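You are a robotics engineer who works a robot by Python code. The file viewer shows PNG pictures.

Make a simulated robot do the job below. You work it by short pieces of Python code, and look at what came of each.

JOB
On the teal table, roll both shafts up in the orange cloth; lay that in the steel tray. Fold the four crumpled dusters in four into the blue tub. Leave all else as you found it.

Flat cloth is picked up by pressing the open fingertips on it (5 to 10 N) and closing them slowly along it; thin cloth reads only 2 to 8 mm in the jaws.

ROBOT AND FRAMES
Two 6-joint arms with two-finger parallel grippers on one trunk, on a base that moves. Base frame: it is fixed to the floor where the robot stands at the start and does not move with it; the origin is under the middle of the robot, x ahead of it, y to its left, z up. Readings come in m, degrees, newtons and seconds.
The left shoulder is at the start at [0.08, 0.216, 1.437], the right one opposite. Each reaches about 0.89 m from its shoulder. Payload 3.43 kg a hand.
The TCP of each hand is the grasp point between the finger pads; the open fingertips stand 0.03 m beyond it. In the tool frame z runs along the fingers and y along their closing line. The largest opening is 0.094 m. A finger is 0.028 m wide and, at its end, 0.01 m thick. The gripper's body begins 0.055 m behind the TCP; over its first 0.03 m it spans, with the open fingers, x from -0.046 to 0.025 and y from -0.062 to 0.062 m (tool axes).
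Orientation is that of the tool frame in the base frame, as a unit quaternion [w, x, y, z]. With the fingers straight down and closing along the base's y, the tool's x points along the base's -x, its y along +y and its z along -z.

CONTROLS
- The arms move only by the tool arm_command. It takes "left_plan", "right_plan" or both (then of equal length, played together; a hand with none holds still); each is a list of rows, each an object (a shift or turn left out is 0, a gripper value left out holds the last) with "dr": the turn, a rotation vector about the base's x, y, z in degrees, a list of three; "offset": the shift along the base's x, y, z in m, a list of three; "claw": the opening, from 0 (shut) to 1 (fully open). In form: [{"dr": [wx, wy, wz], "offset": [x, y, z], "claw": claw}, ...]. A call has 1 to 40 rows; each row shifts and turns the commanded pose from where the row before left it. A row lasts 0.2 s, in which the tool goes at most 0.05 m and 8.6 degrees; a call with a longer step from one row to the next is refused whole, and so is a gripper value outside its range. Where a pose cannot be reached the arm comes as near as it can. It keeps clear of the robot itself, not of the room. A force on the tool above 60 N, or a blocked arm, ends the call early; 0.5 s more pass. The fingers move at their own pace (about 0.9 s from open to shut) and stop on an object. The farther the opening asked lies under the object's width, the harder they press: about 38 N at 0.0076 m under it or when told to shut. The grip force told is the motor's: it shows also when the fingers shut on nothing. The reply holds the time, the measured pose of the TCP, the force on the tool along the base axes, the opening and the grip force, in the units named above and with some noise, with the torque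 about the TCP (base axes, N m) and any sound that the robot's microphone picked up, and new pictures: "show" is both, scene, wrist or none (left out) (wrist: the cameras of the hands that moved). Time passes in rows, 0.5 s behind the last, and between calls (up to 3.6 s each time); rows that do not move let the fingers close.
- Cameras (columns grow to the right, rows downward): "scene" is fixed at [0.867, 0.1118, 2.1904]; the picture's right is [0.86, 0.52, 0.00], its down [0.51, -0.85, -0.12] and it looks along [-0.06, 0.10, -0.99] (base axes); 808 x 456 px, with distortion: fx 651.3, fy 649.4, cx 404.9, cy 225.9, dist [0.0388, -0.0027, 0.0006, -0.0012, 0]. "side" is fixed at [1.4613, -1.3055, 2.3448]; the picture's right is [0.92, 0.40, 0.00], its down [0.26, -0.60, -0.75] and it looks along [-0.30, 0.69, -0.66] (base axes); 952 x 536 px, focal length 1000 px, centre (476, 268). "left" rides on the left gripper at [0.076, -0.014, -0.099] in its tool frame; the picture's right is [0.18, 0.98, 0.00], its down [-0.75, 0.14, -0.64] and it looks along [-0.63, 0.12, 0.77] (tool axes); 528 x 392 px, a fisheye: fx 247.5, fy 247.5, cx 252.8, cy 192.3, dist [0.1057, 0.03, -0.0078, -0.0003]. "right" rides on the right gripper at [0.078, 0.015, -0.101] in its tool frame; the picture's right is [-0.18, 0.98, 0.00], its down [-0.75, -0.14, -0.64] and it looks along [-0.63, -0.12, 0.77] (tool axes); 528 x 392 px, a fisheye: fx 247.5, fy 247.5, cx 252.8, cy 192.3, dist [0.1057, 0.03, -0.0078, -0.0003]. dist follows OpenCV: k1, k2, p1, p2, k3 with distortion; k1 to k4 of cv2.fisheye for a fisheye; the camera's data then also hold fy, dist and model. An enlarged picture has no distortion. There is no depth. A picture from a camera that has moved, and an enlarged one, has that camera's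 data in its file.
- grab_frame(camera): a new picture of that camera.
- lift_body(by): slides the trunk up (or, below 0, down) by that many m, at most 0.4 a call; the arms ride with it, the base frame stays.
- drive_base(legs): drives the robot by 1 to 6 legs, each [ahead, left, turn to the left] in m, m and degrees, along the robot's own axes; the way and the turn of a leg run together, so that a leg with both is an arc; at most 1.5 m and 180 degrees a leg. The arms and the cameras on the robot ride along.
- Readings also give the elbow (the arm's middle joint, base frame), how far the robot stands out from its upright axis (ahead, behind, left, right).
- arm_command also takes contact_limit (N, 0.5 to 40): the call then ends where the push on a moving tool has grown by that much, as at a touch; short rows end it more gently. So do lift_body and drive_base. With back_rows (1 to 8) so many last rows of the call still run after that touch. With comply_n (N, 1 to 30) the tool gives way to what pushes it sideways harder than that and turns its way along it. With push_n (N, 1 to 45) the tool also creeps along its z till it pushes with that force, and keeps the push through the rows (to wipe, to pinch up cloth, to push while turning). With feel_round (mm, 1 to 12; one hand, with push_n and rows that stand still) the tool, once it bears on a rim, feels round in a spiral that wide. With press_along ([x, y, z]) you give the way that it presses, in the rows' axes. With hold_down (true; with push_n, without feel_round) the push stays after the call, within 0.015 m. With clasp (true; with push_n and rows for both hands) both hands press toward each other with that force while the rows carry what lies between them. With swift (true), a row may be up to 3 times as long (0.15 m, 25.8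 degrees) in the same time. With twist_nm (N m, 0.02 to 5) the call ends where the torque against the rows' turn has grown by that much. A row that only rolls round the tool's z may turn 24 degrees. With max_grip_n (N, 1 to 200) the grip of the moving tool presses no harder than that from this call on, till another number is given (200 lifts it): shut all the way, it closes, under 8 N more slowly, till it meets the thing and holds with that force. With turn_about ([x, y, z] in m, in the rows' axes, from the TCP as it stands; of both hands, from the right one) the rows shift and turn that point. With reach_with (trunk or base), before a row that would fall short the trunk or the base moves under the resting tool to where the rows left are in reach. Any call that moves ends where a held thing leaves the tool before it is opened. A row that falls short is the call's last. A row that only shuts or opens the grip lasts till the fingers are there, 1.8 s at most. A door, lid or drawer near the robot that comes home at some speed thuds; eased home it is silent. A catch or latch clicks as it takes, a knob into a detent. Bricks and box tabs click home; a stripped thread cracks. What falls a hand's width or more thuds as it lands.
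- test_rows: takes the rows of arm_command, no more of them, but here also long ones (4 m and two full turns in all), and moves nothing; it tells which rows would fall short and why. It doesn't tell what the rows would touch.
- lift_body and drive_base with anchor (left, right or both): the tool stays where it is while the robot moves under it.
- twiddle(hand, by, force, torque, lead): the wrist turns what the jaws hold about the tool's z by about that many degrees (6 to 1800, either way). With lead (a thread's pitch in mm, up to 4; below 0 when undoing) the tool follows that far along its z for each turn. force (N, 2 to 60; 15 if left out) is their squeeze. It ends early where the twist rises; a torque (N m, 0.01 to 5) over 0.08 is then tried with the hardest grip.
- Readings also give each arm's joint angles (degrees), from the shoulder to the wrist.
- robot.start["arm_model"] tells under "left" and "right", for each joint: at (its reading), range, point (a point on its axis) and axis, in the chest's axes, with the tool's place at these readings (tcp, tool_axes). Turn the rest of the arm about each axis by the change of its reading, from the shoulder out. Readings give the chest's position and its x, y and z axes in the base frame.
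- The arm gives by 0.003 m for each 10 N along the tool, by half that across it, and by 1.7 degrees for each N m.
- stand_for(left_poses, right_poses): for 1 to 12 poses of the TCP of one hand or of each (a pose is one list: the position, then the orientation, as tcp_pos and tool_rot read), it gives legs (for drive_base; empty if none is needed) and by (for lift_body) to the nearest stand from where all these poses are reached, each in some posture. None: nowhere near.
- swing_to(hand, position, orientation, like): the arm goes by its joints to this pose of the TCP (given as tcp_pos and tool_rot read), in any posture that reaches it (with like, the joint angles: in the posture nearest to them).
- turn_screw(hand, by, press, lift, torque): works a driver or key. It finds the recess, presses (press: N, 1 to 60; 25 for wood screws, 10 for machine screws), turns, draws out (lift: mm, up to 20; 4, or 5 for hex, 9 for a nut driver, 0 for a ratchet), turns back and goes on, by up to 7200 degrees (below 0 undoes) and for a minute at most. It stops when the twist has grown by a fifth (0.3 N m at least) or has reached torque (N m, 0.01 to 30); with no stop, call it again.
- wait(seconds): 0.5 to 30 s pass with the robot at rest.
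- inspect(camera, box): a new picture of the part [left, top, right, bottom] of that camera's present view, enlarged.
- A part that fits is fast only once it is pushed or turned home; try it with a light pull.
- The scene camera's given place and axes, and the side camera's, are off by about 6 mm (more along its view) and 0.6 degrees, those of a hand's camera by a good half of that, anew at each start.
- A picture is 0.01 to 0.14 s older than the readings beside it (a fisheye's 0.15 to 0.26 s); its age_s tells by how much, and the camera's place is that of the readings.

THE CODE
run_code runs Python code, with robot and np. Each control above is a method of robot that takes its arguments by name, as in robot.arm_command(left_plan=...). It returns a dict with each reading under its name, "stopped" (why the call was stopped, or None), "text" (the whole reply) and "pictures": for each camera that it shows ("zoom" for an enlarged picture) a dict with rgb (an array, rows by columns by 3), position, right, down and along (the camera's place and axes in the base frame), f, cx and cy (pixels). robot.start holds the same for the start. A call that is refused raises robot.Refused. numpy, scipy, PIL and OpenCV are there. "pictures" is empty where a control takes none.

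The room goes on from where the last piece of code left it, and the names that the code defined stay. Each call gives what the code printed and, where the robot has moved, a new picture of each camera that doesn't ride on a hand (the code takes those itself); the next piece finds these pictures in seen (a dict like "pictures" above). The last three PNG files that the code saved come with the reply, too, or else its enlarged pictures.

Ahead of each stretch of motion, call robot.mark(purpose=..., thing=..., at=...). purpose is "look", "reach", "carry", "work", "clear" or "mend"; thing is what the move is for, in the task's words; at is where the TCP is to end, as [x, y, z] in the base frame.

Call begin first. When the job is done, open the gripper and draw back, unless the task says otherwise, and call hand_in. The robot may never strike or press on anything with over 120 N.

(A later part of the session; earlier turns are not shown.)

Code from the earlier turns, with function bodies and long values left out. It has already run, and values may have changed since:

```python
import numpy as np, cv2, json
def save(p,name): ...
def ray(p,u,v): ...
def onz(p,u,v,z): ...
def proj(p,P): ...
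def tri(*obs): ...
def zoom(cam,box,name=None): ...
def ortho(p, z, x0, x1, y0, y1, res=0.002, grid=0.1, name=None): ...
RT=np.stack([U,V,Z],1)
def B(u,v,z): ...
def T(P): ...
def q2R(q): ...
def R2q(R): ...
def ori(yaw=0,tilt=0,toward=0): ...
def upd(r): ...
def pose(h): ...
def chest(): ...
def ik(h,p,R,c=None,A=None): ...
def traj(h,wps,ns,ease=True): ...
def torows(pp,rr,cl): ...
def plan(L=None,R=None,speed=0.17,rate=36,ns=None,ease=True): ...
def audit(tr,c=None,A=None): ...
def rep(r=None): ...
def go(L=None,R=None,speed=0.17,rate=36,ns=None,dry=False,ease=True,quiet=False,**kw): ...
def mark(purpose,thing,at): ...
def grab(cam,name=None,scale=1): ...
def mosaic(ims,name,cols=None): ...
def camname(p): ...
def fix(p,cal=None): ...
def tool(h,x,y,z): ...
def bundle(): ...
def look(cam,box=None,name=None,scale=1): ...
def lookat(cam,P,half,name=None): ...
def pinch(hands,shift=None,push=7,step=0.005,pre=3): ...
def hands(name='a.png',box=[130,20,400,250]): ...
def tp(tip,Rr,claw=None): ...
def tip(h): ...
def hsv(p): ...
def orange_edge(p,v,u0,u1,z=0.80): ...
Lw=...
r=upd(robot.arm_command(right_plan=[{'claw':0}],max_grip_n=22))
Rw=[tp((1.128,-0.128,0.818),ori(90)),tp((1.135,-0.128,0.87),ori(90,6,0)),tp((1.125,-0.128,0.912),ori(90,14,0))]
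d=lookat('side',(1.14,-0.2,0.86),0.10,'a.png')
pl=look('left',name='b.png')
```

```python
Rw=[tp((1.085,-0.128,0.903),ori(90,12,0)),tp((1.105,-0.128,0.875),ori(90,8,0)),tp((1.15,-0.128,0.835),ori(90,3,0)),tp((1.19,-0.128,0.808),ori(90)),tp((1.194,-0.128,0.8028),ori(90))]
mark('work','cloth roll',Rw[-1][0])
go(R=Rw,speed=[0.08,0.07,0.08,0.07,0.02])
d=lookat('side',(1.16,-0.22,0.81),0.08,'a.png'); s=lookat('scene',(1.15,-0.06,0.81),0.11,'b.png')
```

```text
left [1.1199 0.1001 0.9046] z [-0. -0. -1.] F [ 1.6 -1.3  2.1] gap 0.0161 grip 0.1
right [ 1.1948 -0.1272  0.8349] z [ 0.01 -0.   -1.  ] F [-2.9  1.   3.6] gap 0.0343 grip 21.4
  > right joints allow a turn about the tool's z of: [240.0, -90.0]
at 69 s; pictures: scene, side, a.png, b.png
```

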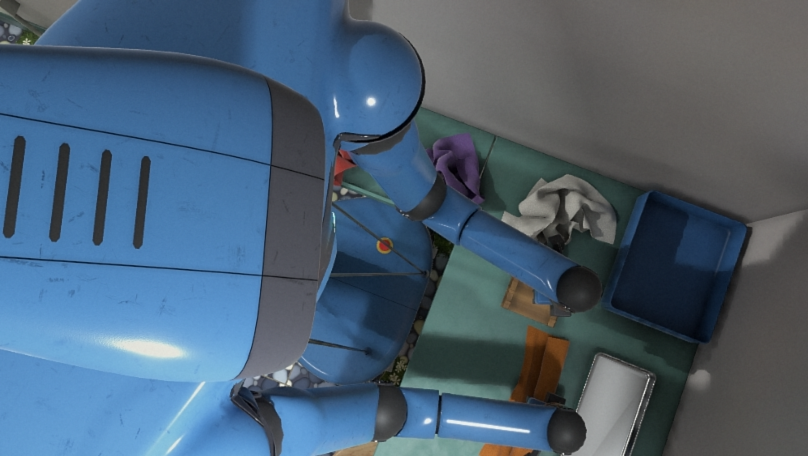

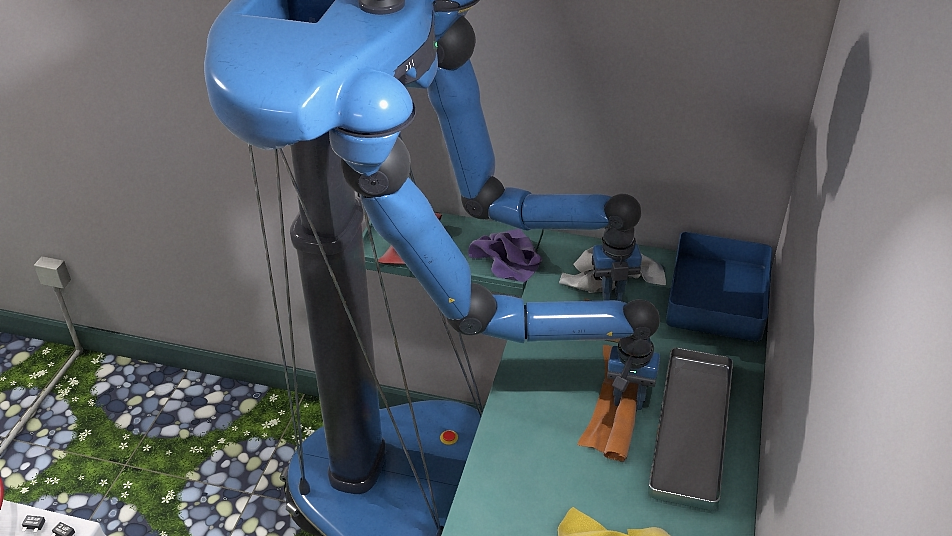

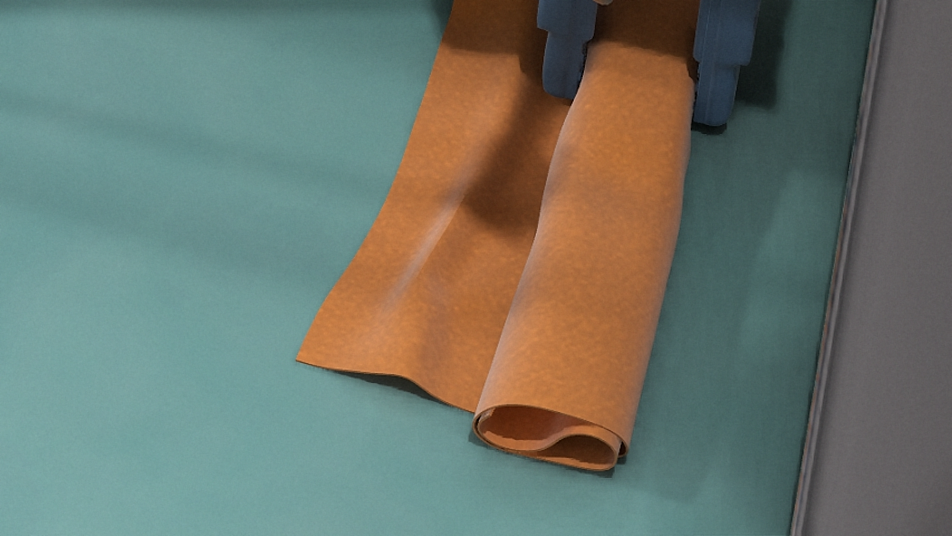

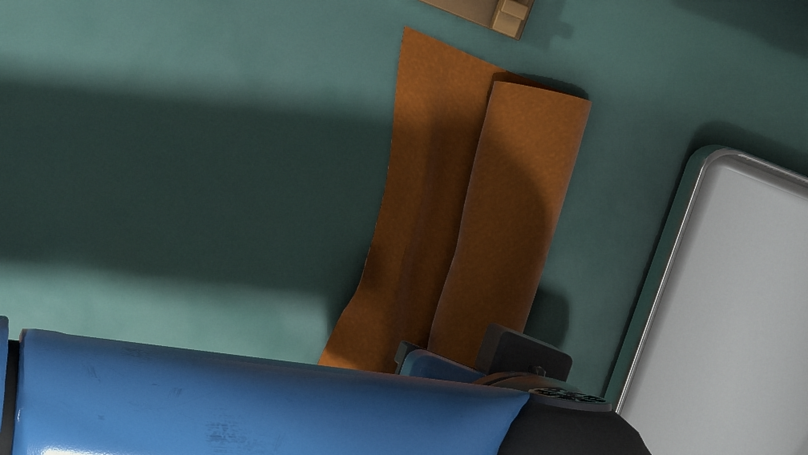

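```python
def fartip(u,z,phi,g,claw=None,v=-0.128):
    Rr=ori(90,phi,180); a=np.radians(phi); e=np.array([np.cos(a),0,-np.sin(a)])
    return tp(np.array([u,v,z])-e*g/2,Rr,claw)
g=0.074
Rw=[fartip(1.213,0.8055,1,0.040,0.054),fartip(1.216,0.8055,6,0.058,g),fartip(1.216,0.8038,12,g),fartip(1.211,0.8045,12,g),fartip(1.195,0.819,12,g),fartip(1.176,0.827,12,g),fartip(1.157,0.828,12,g)]
mark('work','cloth roll',Rw[-1][0])
go(R=Rw,ns=[1,1,2,1,4,3,3],dry=True)
go(R=Rw,ns=[1,1,2,1,4,3,3])
d=lookat('side',(1.16,-0.21,0.81),0.08,'a.png'); s=lookat('scene',(1.15,-0.06,0.81),0.11,'b.png')
```

```text
right n 15 jmin [ -15.   15.   62.   -0. -110.  -76.] jmax [-13.  26.  83.   3. -91. -74.] short 0.000 elbow zmin 1.058 vmax -0.202 wrist vmax -0.127 umax 1.229 zmin 1.040
rows [1 1 2 1 4 3 3]
every row is in reach
left [1.1203 0.1001 0.9045] z [-0. -0. -1.] F [ 1.1 -1.   2.3] gap 0.0161 grip 0.1
right [ 1.1262 -0.128   0.8628] z [-0.22 -0.   -0.98] F [ 0.1 -0.8  0.3] gap 0.0744 grip 0.0
  > right joints allow a turn about the tool's z of: [240.0, -90.0]
at 72 s; pictures: scene, side, a.png, b.png
```

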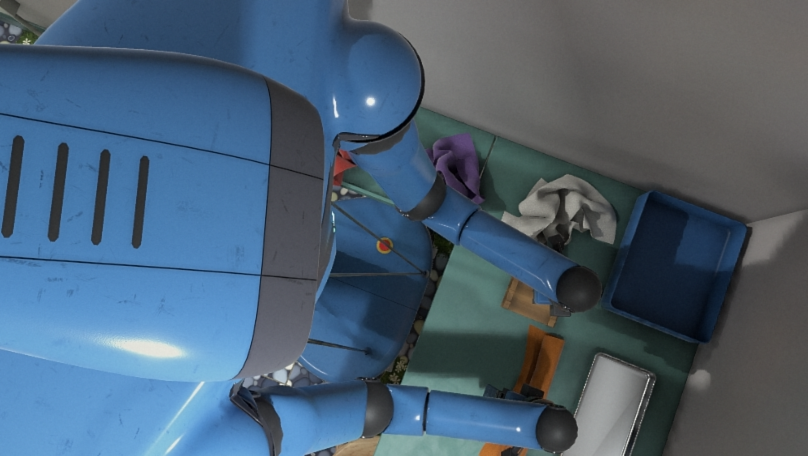

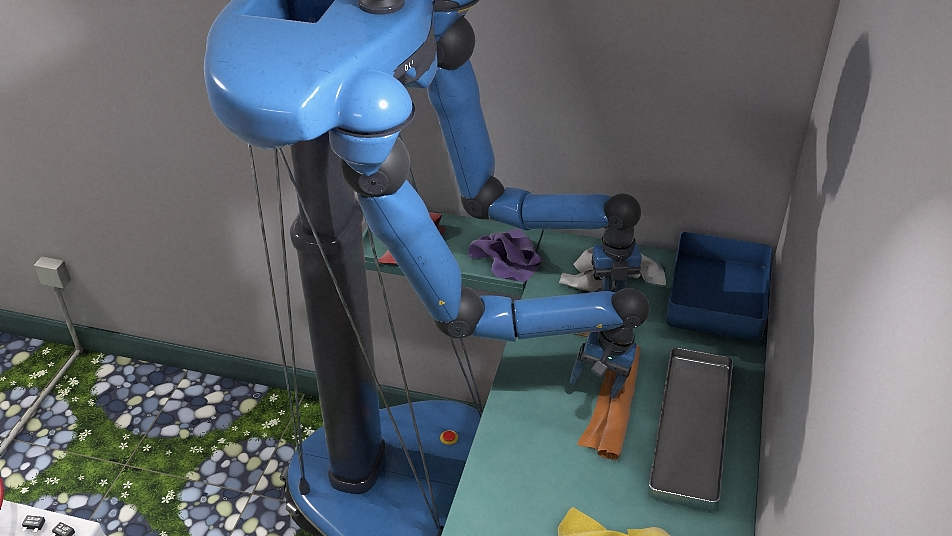

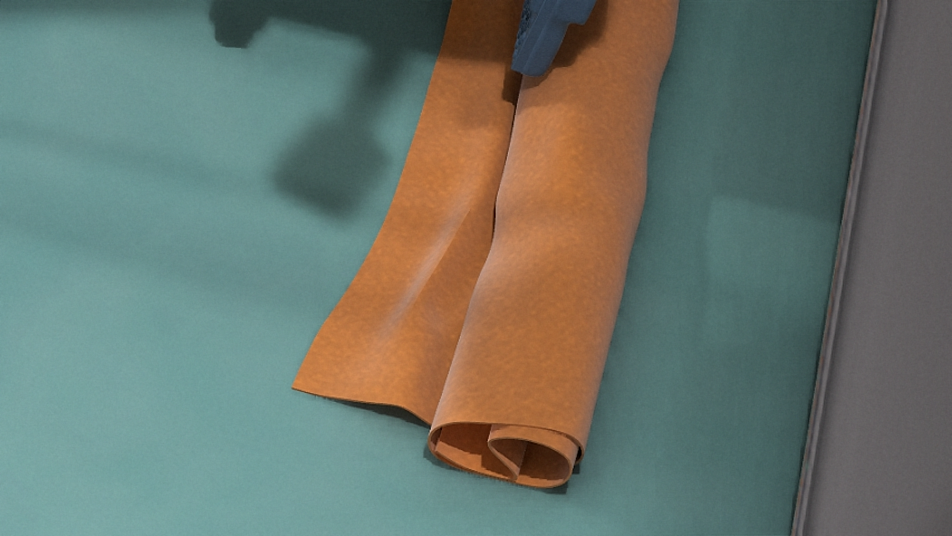

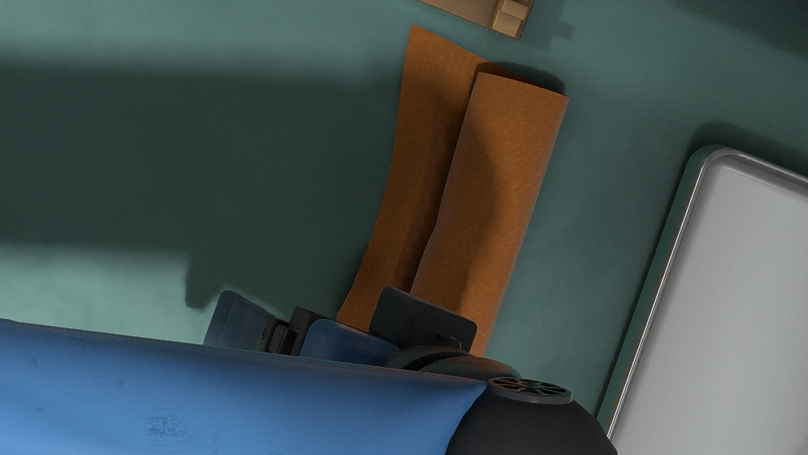

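```python
print('front',onz(d,520,90,0.811),onz(d,495,215,0.811),onz(d,430,440,0.808),onz(s,412,285,0.811),onz(s,472,75,0.811))
print('rear',onz(d,675,20,0.811),onz(d,647,185,0.811),onz(d,585,455,0.808),onz(s,495,335,0.811),onz(s,568,97,0.811))
print('tail',onz(d,440,50,0.8),onz(d,293,388,0.8),onz(s,412,25,0.8))
```

```text
front [ 1.1606 -0.1372  0.811 ] [ 1.161  -0.1879  0.811 ] [ 1.1558 -0.2735  0.808 ] [ 1.1603 -0.0827  0.811 ] [1.1532 0.0181 0.811 ]
rear [ 1.2021 -0.0972  0.811 ] [ 1.203  -0.1649  0.811 ] [ 1.1998 -0.2677  0.808 ] [ 1.2039 -0.0899  0.811 ] [1.1984 0.025  0.811 ]
tail [ 1.1339 -0.1174  0.8   ] [ 1.1136 -0.2582  0.8   ] [1.121 0.03  0.8  ]
at 72 s; pictures: none, as the robot has not moved
```

```python
mark('work','cloth roll',(1.124,-0.128,0.85))
go(R=[((1.165,-0.128,0.866),ori(90,5,180),0.0),((1.198,-0.128,0.861),ori(90)),((1.199,-0.128,0.8535),)],ns=[2,2,2],quiet=True)
rows=[{'offset':[0,0,0]}]*3+[{'offset':list(RT@np.array([-0.075/10,0,0]))}]*10
r=upd(robot.arm_command(right_plan=rows,push_n=6)); rep(r)
d=lookat('side',(1.16,-0.21,0.81),0.08,'a.png'); s=lookat('scene',(1.15,-0.06,0.81),0.11,'b.png')
```

```text
left [1.1202 0.1001 0.9047] z [-0. -0. -1.] F [ 1.1 -1.2  2.4] gap 0.0161 grip 0.1
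right [ 1.1243 -0.1284  0.8444] z [ 0.01  0.01 -1.  ] F [-1.1  0.9  2.4] gap 0.0 grip 29.8
  > right joints allow a turn about the tool's z of: [240.0, -100.0]
at 77 s; pictures: scene, side, a.png, b.png
```

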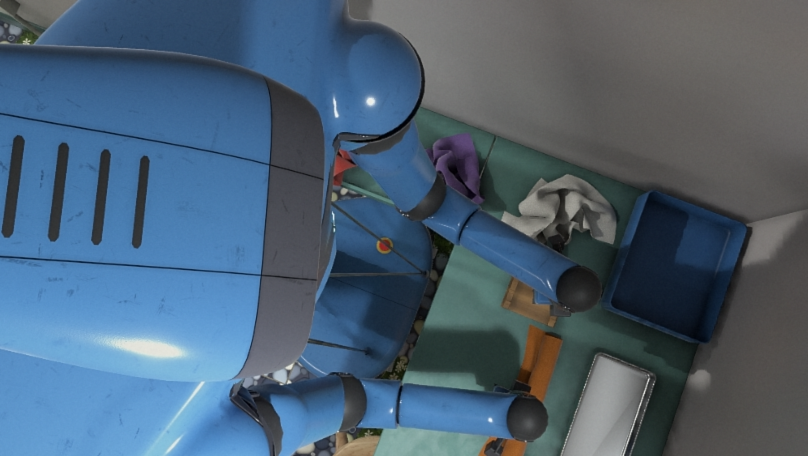

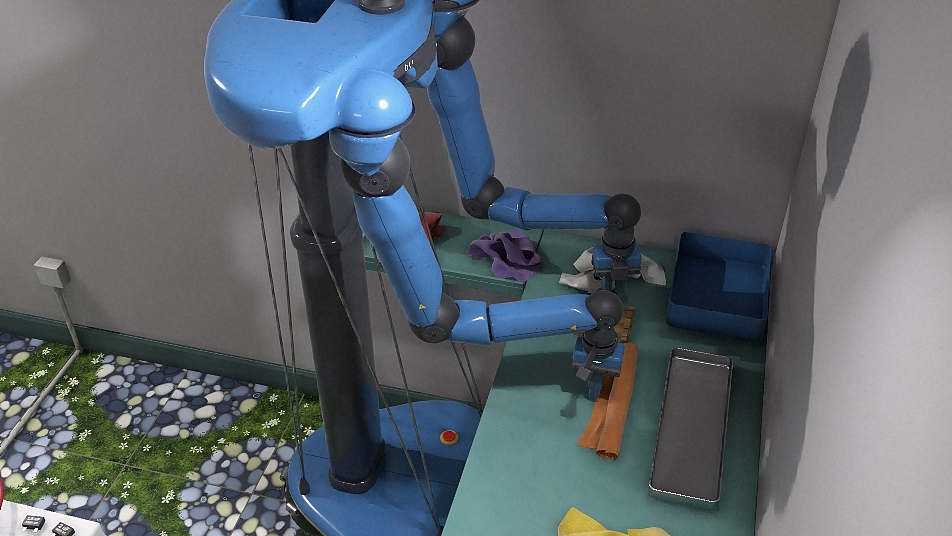

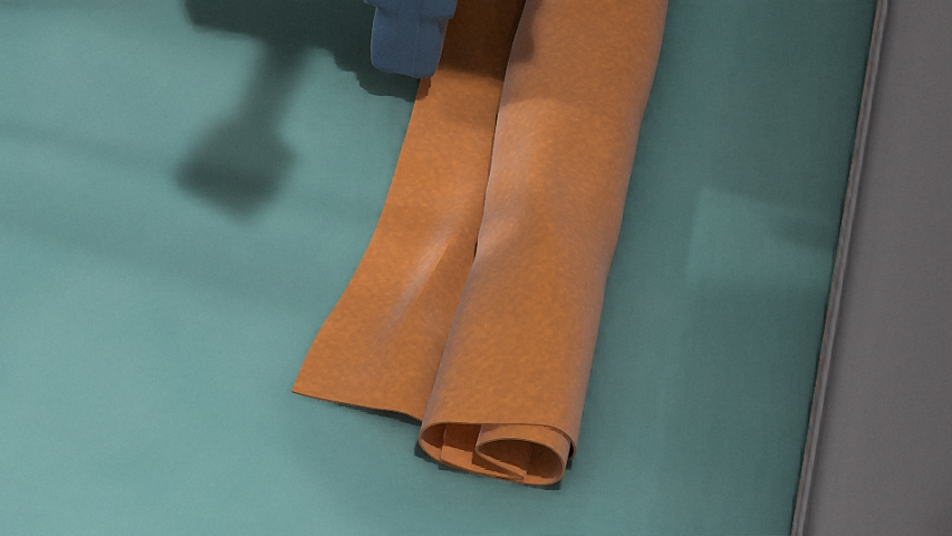

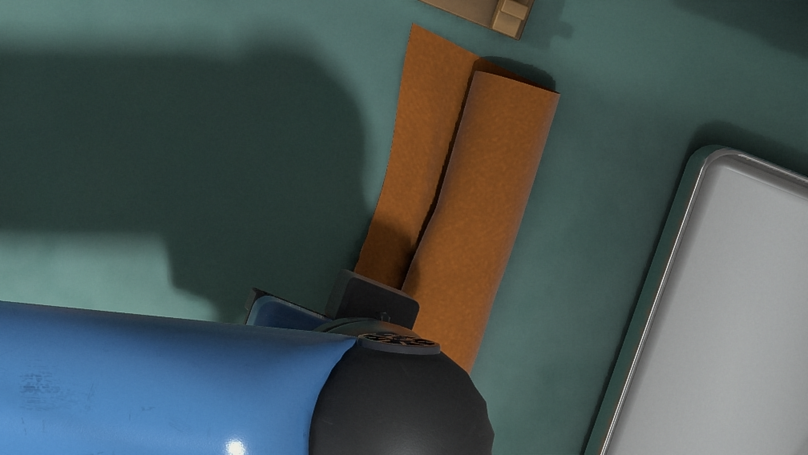

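```python
print('rear',onz(d,662,40,0.811),onz(d,625,205,0.811),onz(s,478,355,0.811),'front',onz(d,500,110,0.811),onz(s,402,285,0.811))
ur=1.199; g=0.074; ph=16
Rw=[((1.128,-0.128,0.862),ori(90),g),fartip(1.20,0.829,10,g),fartip(ur+0.010,0.815,ph,g),fartip(ur+0.003,0.8035,ph,g),fartip(ur-0.004,0.8037,ph,g),fartip(ur-0.015,0.813,ph,g),fartip(ur-0.026,0.821,ph,g),fartip(ur-0.042,0.828,ph,g),fartip(ur-0.062,0.831,ph,g)]
ns=[2,3,2,2,1,3,2,2,2]
go(R=Rw,ns=ns,dry=True)
mark('work','cloth roll',Rw[-1][0])
go(R=Rw,ns=ns)
d=lookat('side',(1.16,-0.21,0.81),0.08,'a.png'); s=lookat('scene',(1.15,-0.06,0.81),0.11,'b.png')
```

```text
rear [ 1.1994 -0.1063  0.811 ] [ 1.1978 -0.1743  0.811 ] [ 1.1997 -0.1013  0.811 ] front [ 1.156  -0.1467  0.811 ] [ 1.156  -0.0844  0.811 ]
right n 19 jmin [ -17.    8.   61.    0. -114.  -76.] jmax [-13.  27.  92.   5. -97. -73.] short 0.000 elbow zmin 1.043 vmax -0.201 wrist vmax -0.128 umax 1.238 zmin 1.040
rows [2 3 2 2 1 3 2 2 2]
every row is in reach
left [1.1201 0.1    0.9047] z [-0. -0. -1.] F [ 1.  -1.3  2. ] gap 0.0161 grip 0.0
right [ 1.1102 -0.1278  0.8711] z [-0.27 -0.   -0.96] F [-0.2 -0.9 -0.9] gap 0.0737 grip 0.1
  > right joints allow a turn about the tool's z of: [240.0, -90.0]
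at 81 s; pictures: scene, side, a.png, b.png
```

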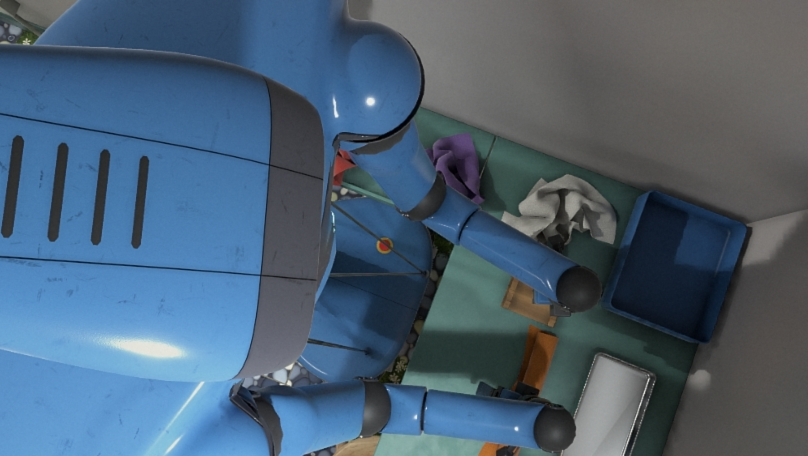

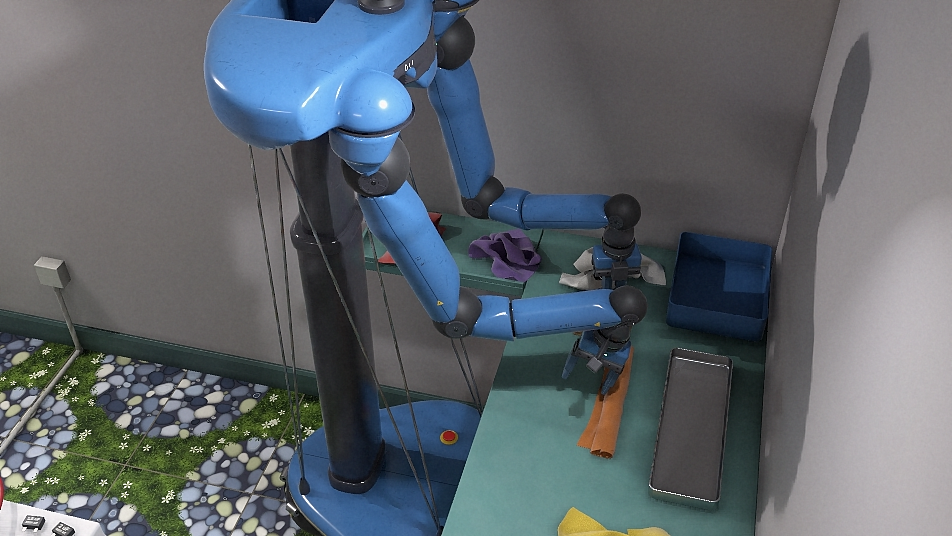

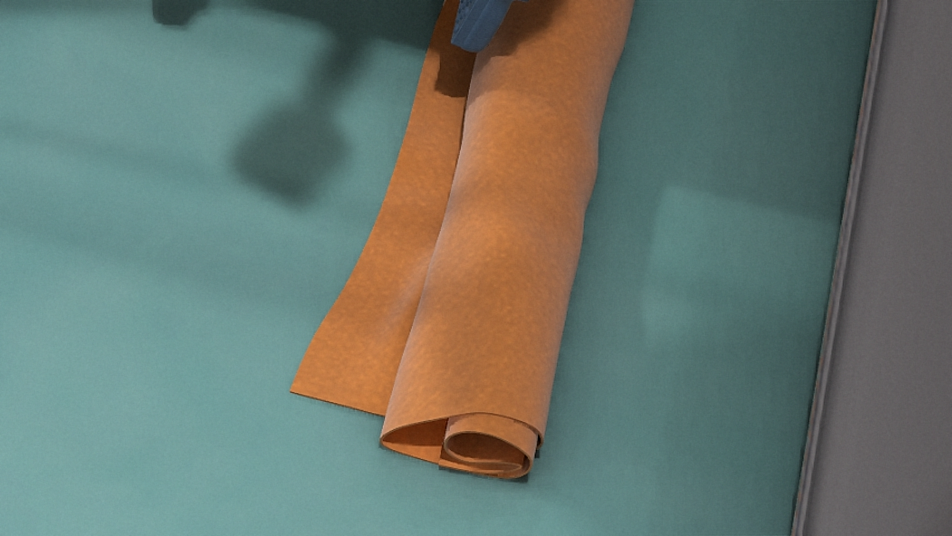

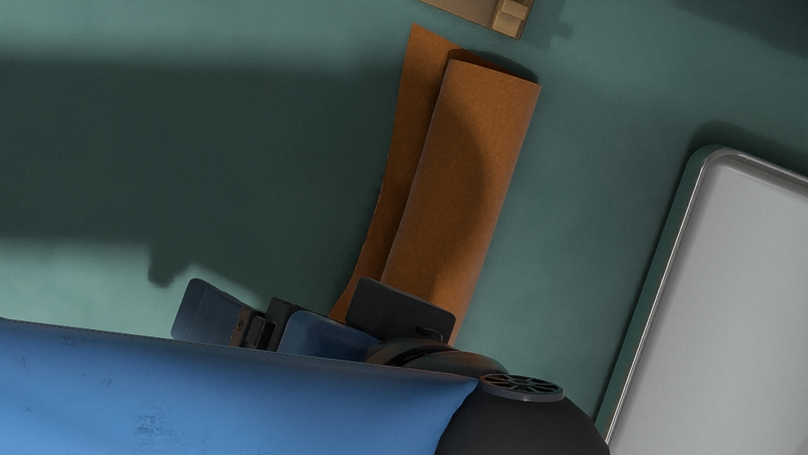

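```python
print('rear',onz(d,628,40,0.811),onz(d,597,170,0.811),onz(s,465,320,0.811),'front',onz(d,467,110,0.811),onz(s,385,270,0.811))
ur=1.188
def stroke(ur):
    return [fartip(ur-0.005,0.829,ph,g),fartip(ur+0.009,0.816,ph,g),fartip(ur+0.003,0.8035,ph,g),fartip(ur-0.003,0.8037,ph,g),fartip(ur-0.013,0.812,ph,g),fartip(ur-0.027,0.8185,ph,g),fartip(ur-0.048,0.8205,ph,g),fartip(ur-0.060,0.826,ph,g)]
Rw=stroke(ur); ns=[2,2,2,1,3,3,3,1]
mark('work','cloth roll',Rw[-1][0])
go(R=Rw,ns=ns)
d=lookat('side',(1.16,-0.21,0.81),0.08,'a.png'); s=lookat('scene',(1.15,-0.06,0.81),0.11,'b.png')
```

```text
rear [ 1.1894 -0.1089  0.811 ] [ 1.1877 -0.1628  0.811 ] [ 1.1886 -0.0886  0.811 ] front [ 1.1464 -0.1492  0.811 ] [ 1.1463 -0.0809  0.811 ]
left [1.1202 0.1001 0.9047] z [-0. -0. -1.] F [ 1.  -1.5  1.9] gap 0.0161 grip 0.0
right [ 1.0998 -0.1284  0.8645] z [-0.28  0.   -0.96] F [0.8 1.2 0.7] gap 0.0737 grip 0.0
  > right joints allow a turn about the tool's z of: [240.0, -90.0]
at 85 s; pictures: scene, side, a.png, b.png
```

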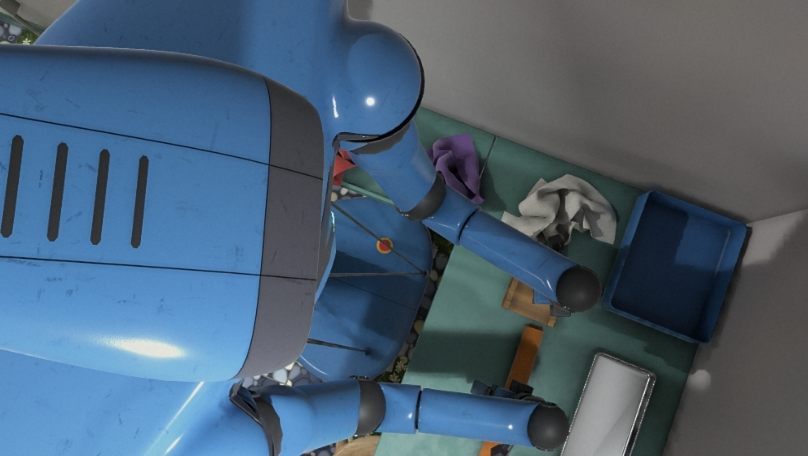

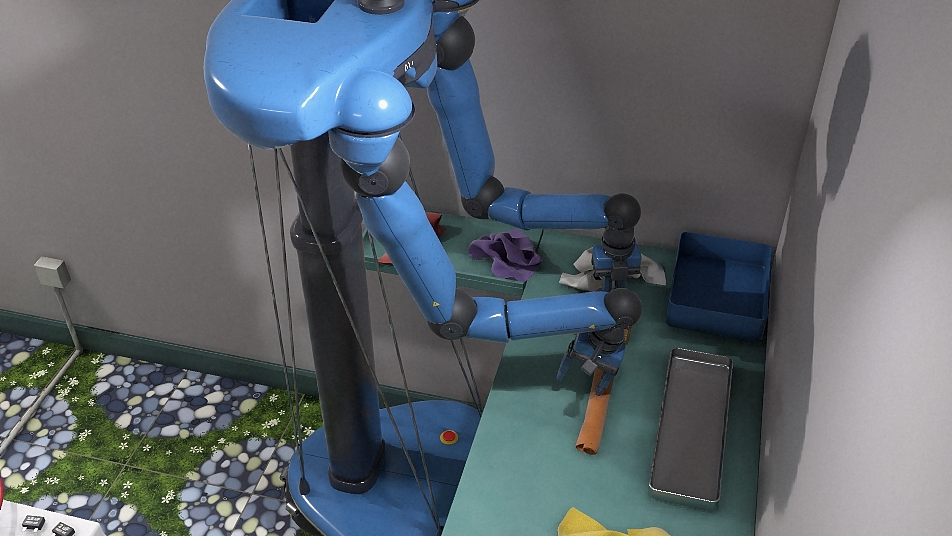

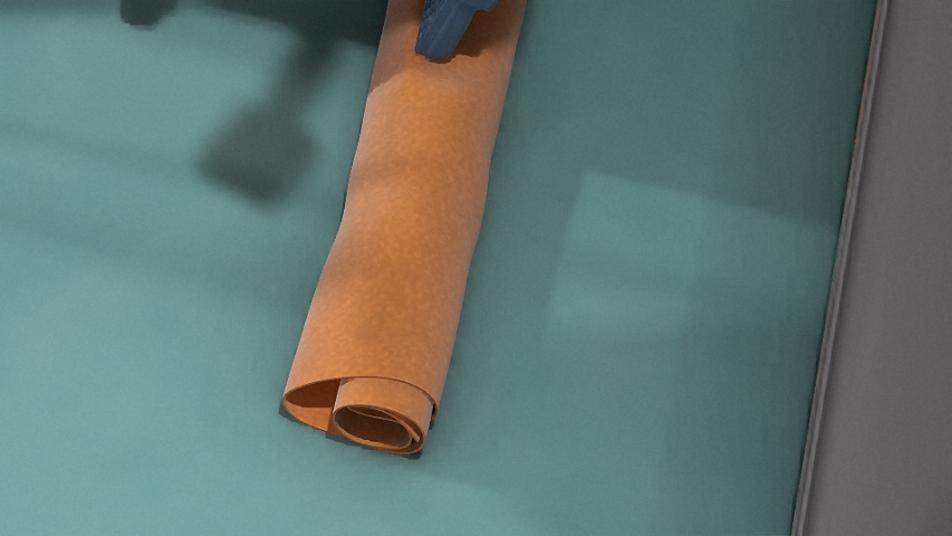

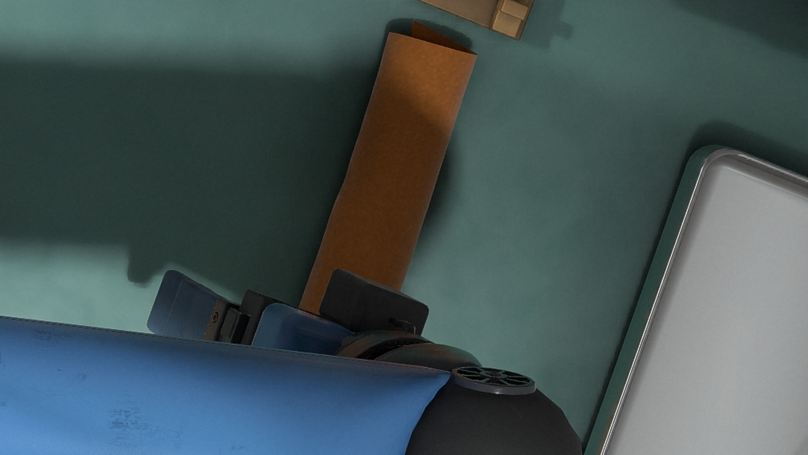

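```python
print('rear',onz(d,520,40,0.811),onz(d,487,200,0.811),onz(s,405,290,0.811),'front',onz(d,368,95,0.811),onz(d,343,215,0.811),onz(s,310,290,0.811))
def neartip(u,z,phi,g,claw=None,v=-0.128):
    Rr=ori(90,phi,0); a=np.radians(phi); e=np.array([-np.cos(a),0,-np.sin(a)])
    return tp(np.array([u,v,z])-e*g/2,Rr,claw)
def rstroke(uf,zl=0.8035):
    return [neartip(uf-0.010,0.816,ph,g),neartip(uf-0.003,zl,ph,g),neartip(uf+0.003,zl+0.0002,ph,g),neartip(uf+0.013,0.812,ph,g),neartip(uf+0.027,0.8185,ph,g),neartip(uf+0.048,0.8215,ph,g),neartip(uf+0.064,0.8225,ph,g),neartip(uf+0.07,0.829,ph,g)]
uf=1.116
Rw=[((1.10,-0.128,0.868),ori(90,0,0))]+rstroke(uf); ns=[3,3,2,1,3,3,3,2,1]
go(R=Rw,ns=ns,dry=True)
mark('mend','cloth roll',Rw[-1][0])
go(R=Rw,ns=ns)
d=lookat('side',(1.16,-0.21,0.81),0.08,'a.png'); s=lookat('scene',(1.15,-0.06,0.81),0.11,'b.png')
```

```text
rear [ 1.1575 -0.1172  0.811 ] [ 1.1577 -0.1827  0.811 ] [ 1.1581 -0.086   0.811 ] front [ 1.1165 -0.1508  0.811 ] [ 1.1173 -0.1992  0.811 ] [ 1.1171 -0.1022  0.811 ]
right n 21 jmin [ -19.    1.   85.   -5. -114.  -74.] jmax [-15.  13. 100.   5. -82. -71.] short 0.000 elbow zmin 1.035 vmax -0.215 wrist vmax -0.128 umax 1.158 zmin 1.040
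rows [3 3 2 1 3 3 3 2 1]
every row is in reach
left [1.1204 0.1003 0.9045] z [-0. -0. -1.] F [ 0.9 -2.   1.1] gap 0.0161 grip 0.1
right [ 1.2142 -0.1276  0.8684] z [ 0.28 -0.   -0.96] F [-1.9  0.2  2.3] gap 0.0737 grip 0.1
  > right joints allow a turn about the tool's z of: [240.0, -90.0]
at 90 s; pictures: scene, side, a.png, b.png
```

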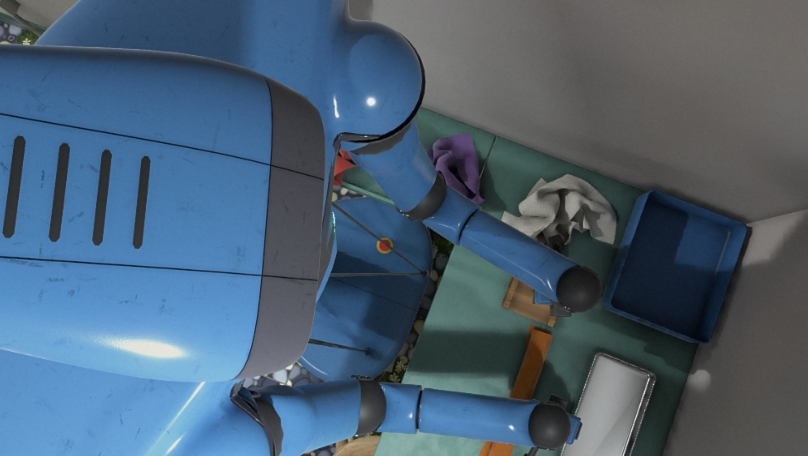

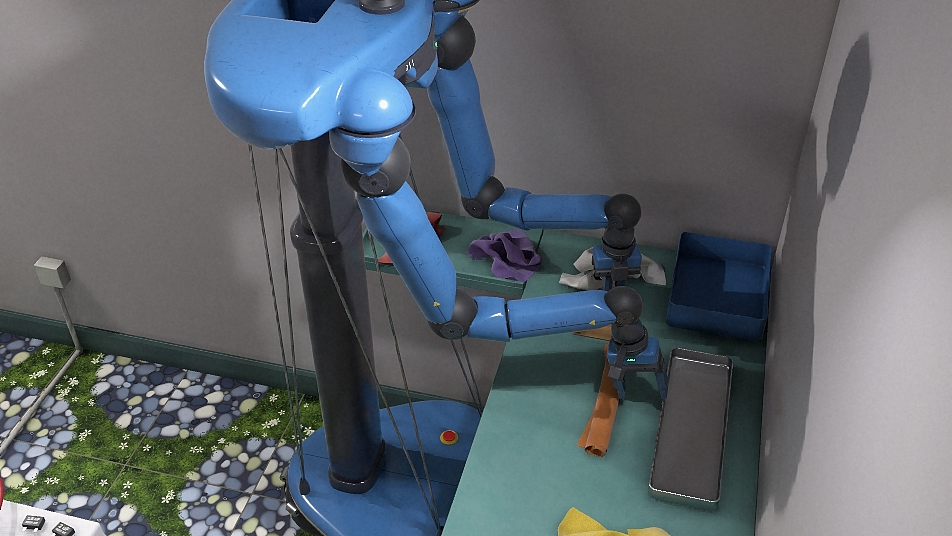

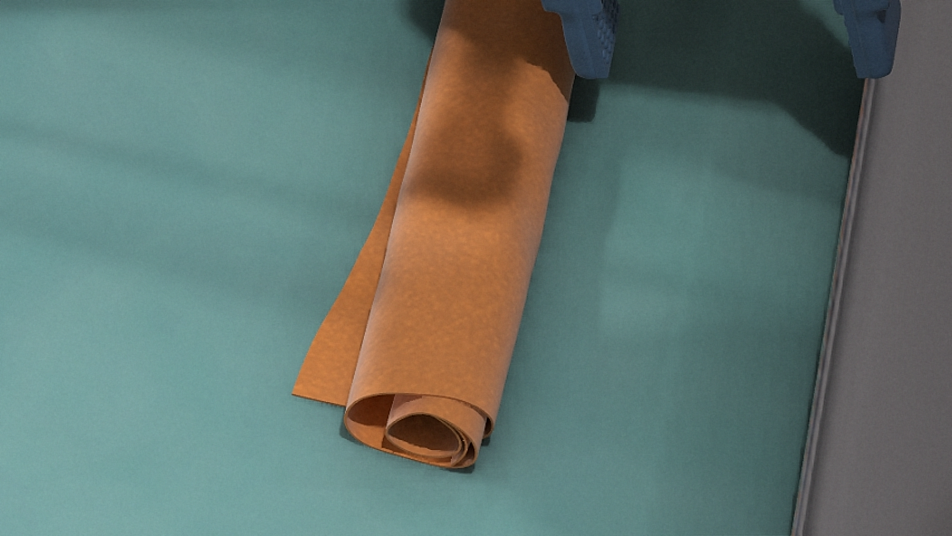

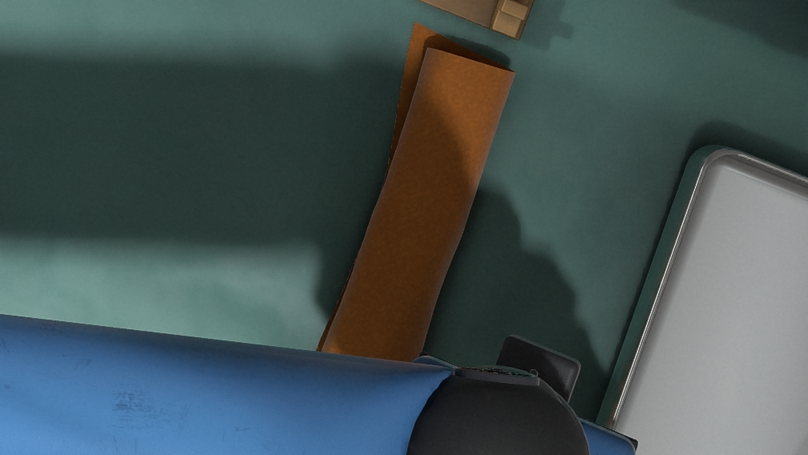

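```python
def rollpos():
    d=lookat('side',(1.16,-0.21,0.81),0.08)
    return d
print('front',onz(d,420,100,0.811),onz(d,395,200,0.811),onz(s,335,320,0.811),'rear',onz(d,565,125,0.811),onz(s,428,335,0.811))
ph=20
def rstroke(uf,zl=0.8045):
    return [neartip(uf+0.004,0.831,ph,g),neartip(uf-0.009,0.818,ph,g),neartip(uf-0.003,zl,ph,g),neartip(uf+0.003,zl+0.0002,ph,g),neartip(uf+0.013,0.812,ph,g),neartip(uf+0.027,0.8180,ph,g),neartip(uf+0.048,0.8205,ph,g),neartip(uf+0.060,0.8215,ph,g),neartip(uf+0.062,0.831,ph,g)]
uf=1.134
Rw=rstroke(uf); ns=[2,2,2,1,3,3,3,2,1]
mark('mend','cloth roll',Rw[-1][0])
go(R=Rw,ns=ns)
d=lookat('side',(1.16,-0.21,0.81),0.08,'a.png')
```

```text
front [ 1.132  -0.1488  0.811 ] [ 1.1312 -0.1896  0.811 ] [ 1.1326 -0.1107  0.811 ] rear [ 1.1759 -0.1476  0.811 ] [ 1.175  -0.1013  0.811 ]
left [1.1206 0.1002 0.9044] z [-0. -0. -1.] F [ 0.2 -0.9  1.2] gap 0.0161 grip 0.0
right [ 1.221  -0.1282  0.8712] z [ 0.34  0.   -0.94] F [-1.5  1.5  1.8] gap 0.0737 grip 0.0
  > right joints allow a turn about the tool's z of: [240.0, -90.0]
at 94 s; pictures: scene, side, a.png
```

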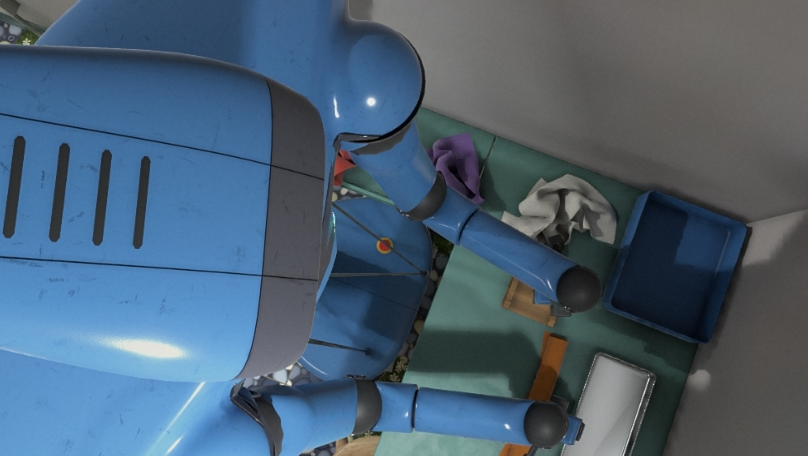

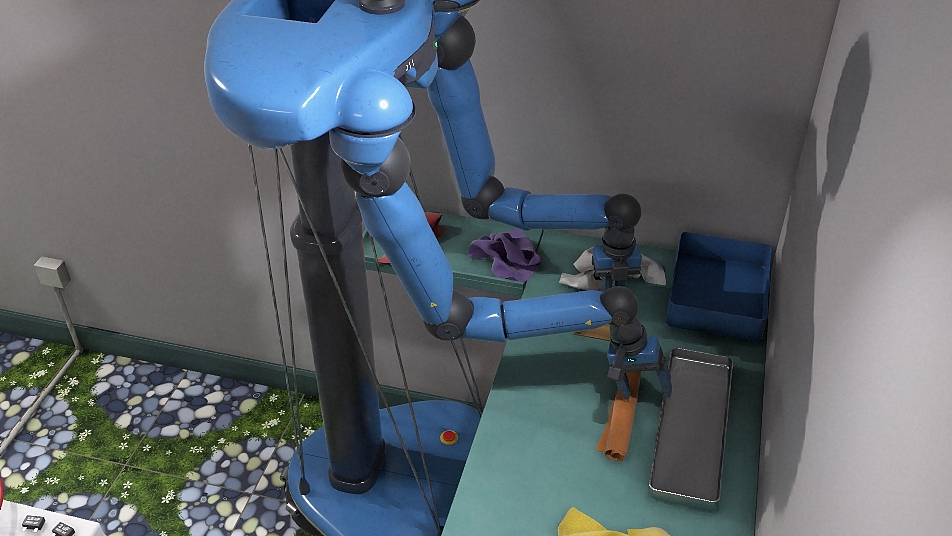

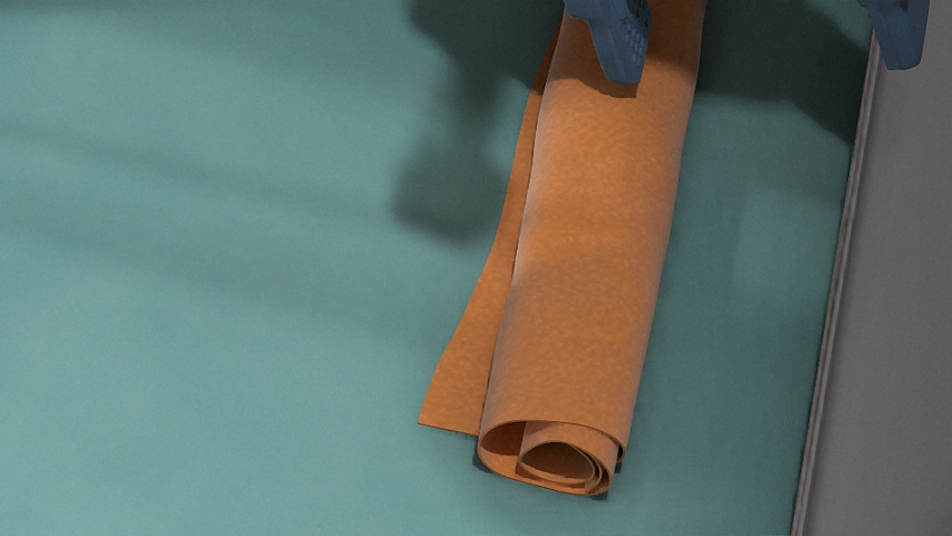

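```python
d2=lookat('side',(1.19,-0.268,0.81),0.03,'a.png')
s2=lookat('scene',(1.19,-0.03,0.81),0.09,'b.png')
print('front',onz(d,540,120,0.811),onz(d,515,260,0.811),onz(d,478,450,0.809),'rear',onz(d,690,110,0.811),onz(d,627,450,0.809),'tail',onz(d,418,424,0.8),onz(d,490,260,0.8),onz(d,528,100,0.8))
```

```text
front [ 1.1683 -0.1476  0.811 ] [ 1.1694 -0.2035  0.811 ] [ 1.1698 -0.2745  0.809 ] rear [ 1.2115 -0.1322  0.811 ] [ 1.2113 -0.2637  0.809 ] tail [ 1.1511 -0.2622  0.8   ] [ 1.1617 -0.1959  0.8   ] [ 1.163  -0.1307  0.8   ]
at 94 s; pictures: a.png, b.png
```

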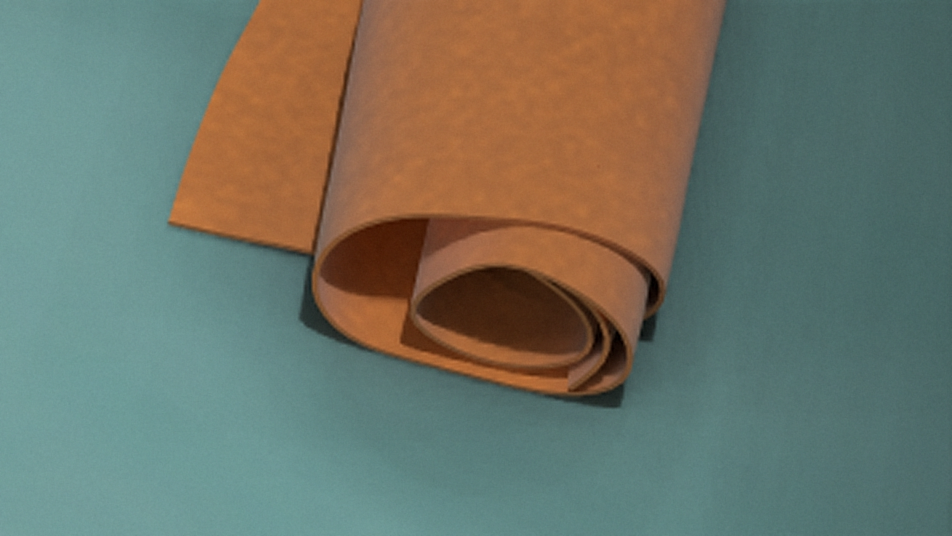

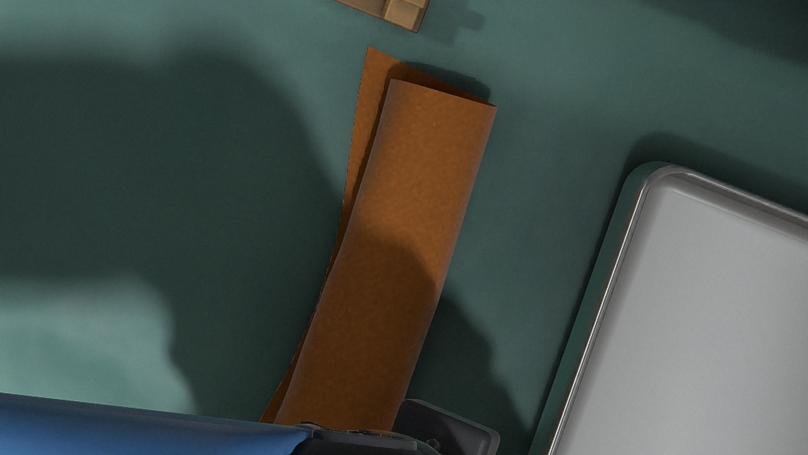

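```python
mark('mend','cloth roll',(1.08,-0.128,0.833))
Rw=[((1.193,-0.128,0.868),ori(90,4,0),0.056),((1.19,-0.128,0.8335),ori(90)),((1.178,-0.128,0.8325),),((1.07,-0.128,0.8325),),((1.076,-0.128,0.862),)]
go(R=Rw,ns=[3,3,1,7,2])
d=lookat('side',(1.10,-0.21,0.81),0.08,'a.png')
```

```text
left [1.1203 0.1003 0.9044] z [-0. -0. -1.] F [-0.1 -0.9  1.4] gap 0.0161 grip 0.1
right [ 1.0751 -0.1284  0.8621] z [-0.  0. -1.] F [-1.5  1.5  1.2] gap 0.0561 grip 0.2
  > right joints allow a turn about the tool's z of: [240.0, -100.0]
at 97 s; pictures: scene, side, a.png
```

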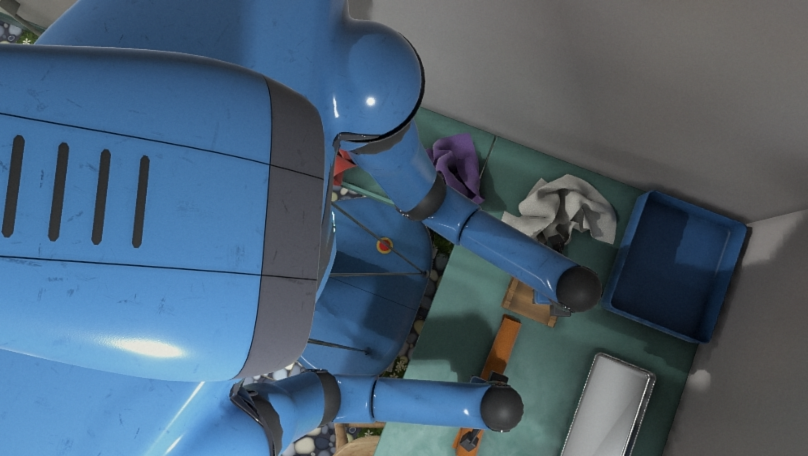

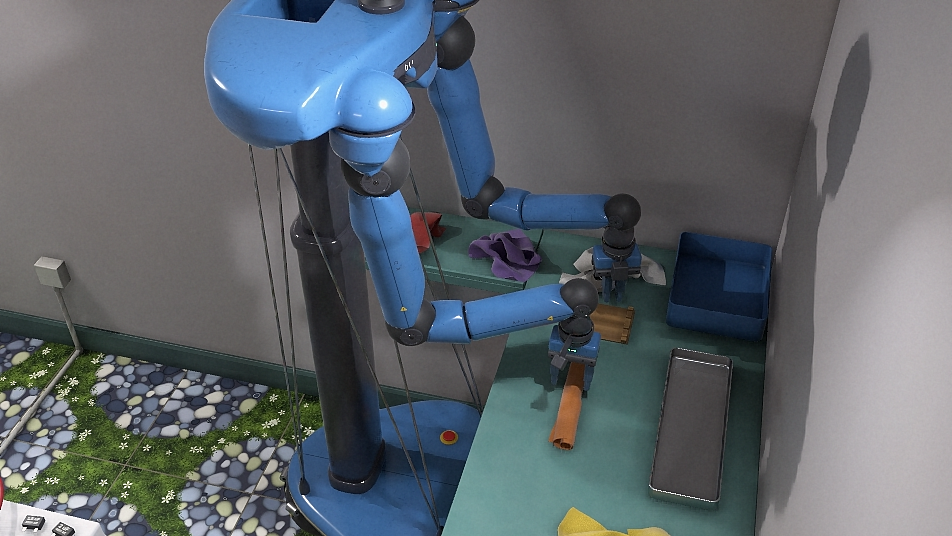

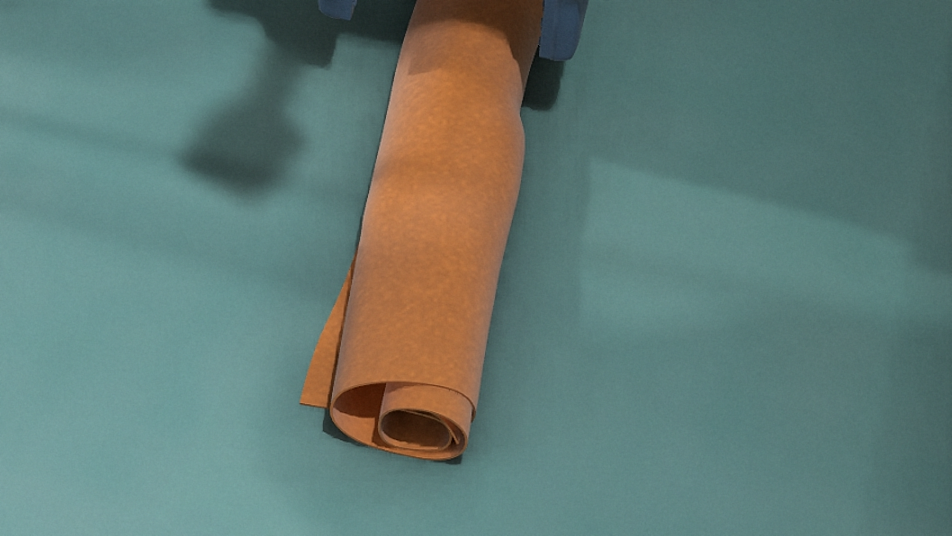

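```python
f1=onz(d,397,70,0.811); r1=onz(d,524,140,0.811); print(f1,onz(d,368,200,0.811),r1,onz(d,303,404,0.8))
c1=r1[0]-0.0125
mark('mend','cloth roll',(c1+0.055,-0.128,0.853))
go(R=[((c1-0.011,-0.128,0.862),ori(10),0.07),((c1-0.011,-0.128,0.856),ori(0))],rate=42,quiet=True)
rows=[{'offset':[0,0,0]}]*3+[{'offset':list(RT@np.array([0.066/11,0,0]))}]*11
r=upd(robot.arm_command(right_plan=rows,push_n=8)); rep(r)
d=lookat('side',(1.10,-0.21,0.81),0.08,'a.png')
```

```text
[ 1.0617 -0.1399  0.811 ] [ 1.0631 -0.1927  0.811 ] [ 1.1038 -0.1578  0.811 ] [ 1.0584 -0.2642  0.8   ]
left [1.1205 0.1003 0.9044] z [-0. -0. -1.] F [ 0.1 -0.8  1.5] gap 0.0161 grip 0.0
right [ 1.1467 -0.1283  0.8401] z [-0.  0. -1.] F [-1.4  0.3  1.6] gap 0.07 grip 0.0
  > right joints allow a turn about the tool's z of: [150.0, -180.0]
at 103 s; pictures: scene, side, a.png
```

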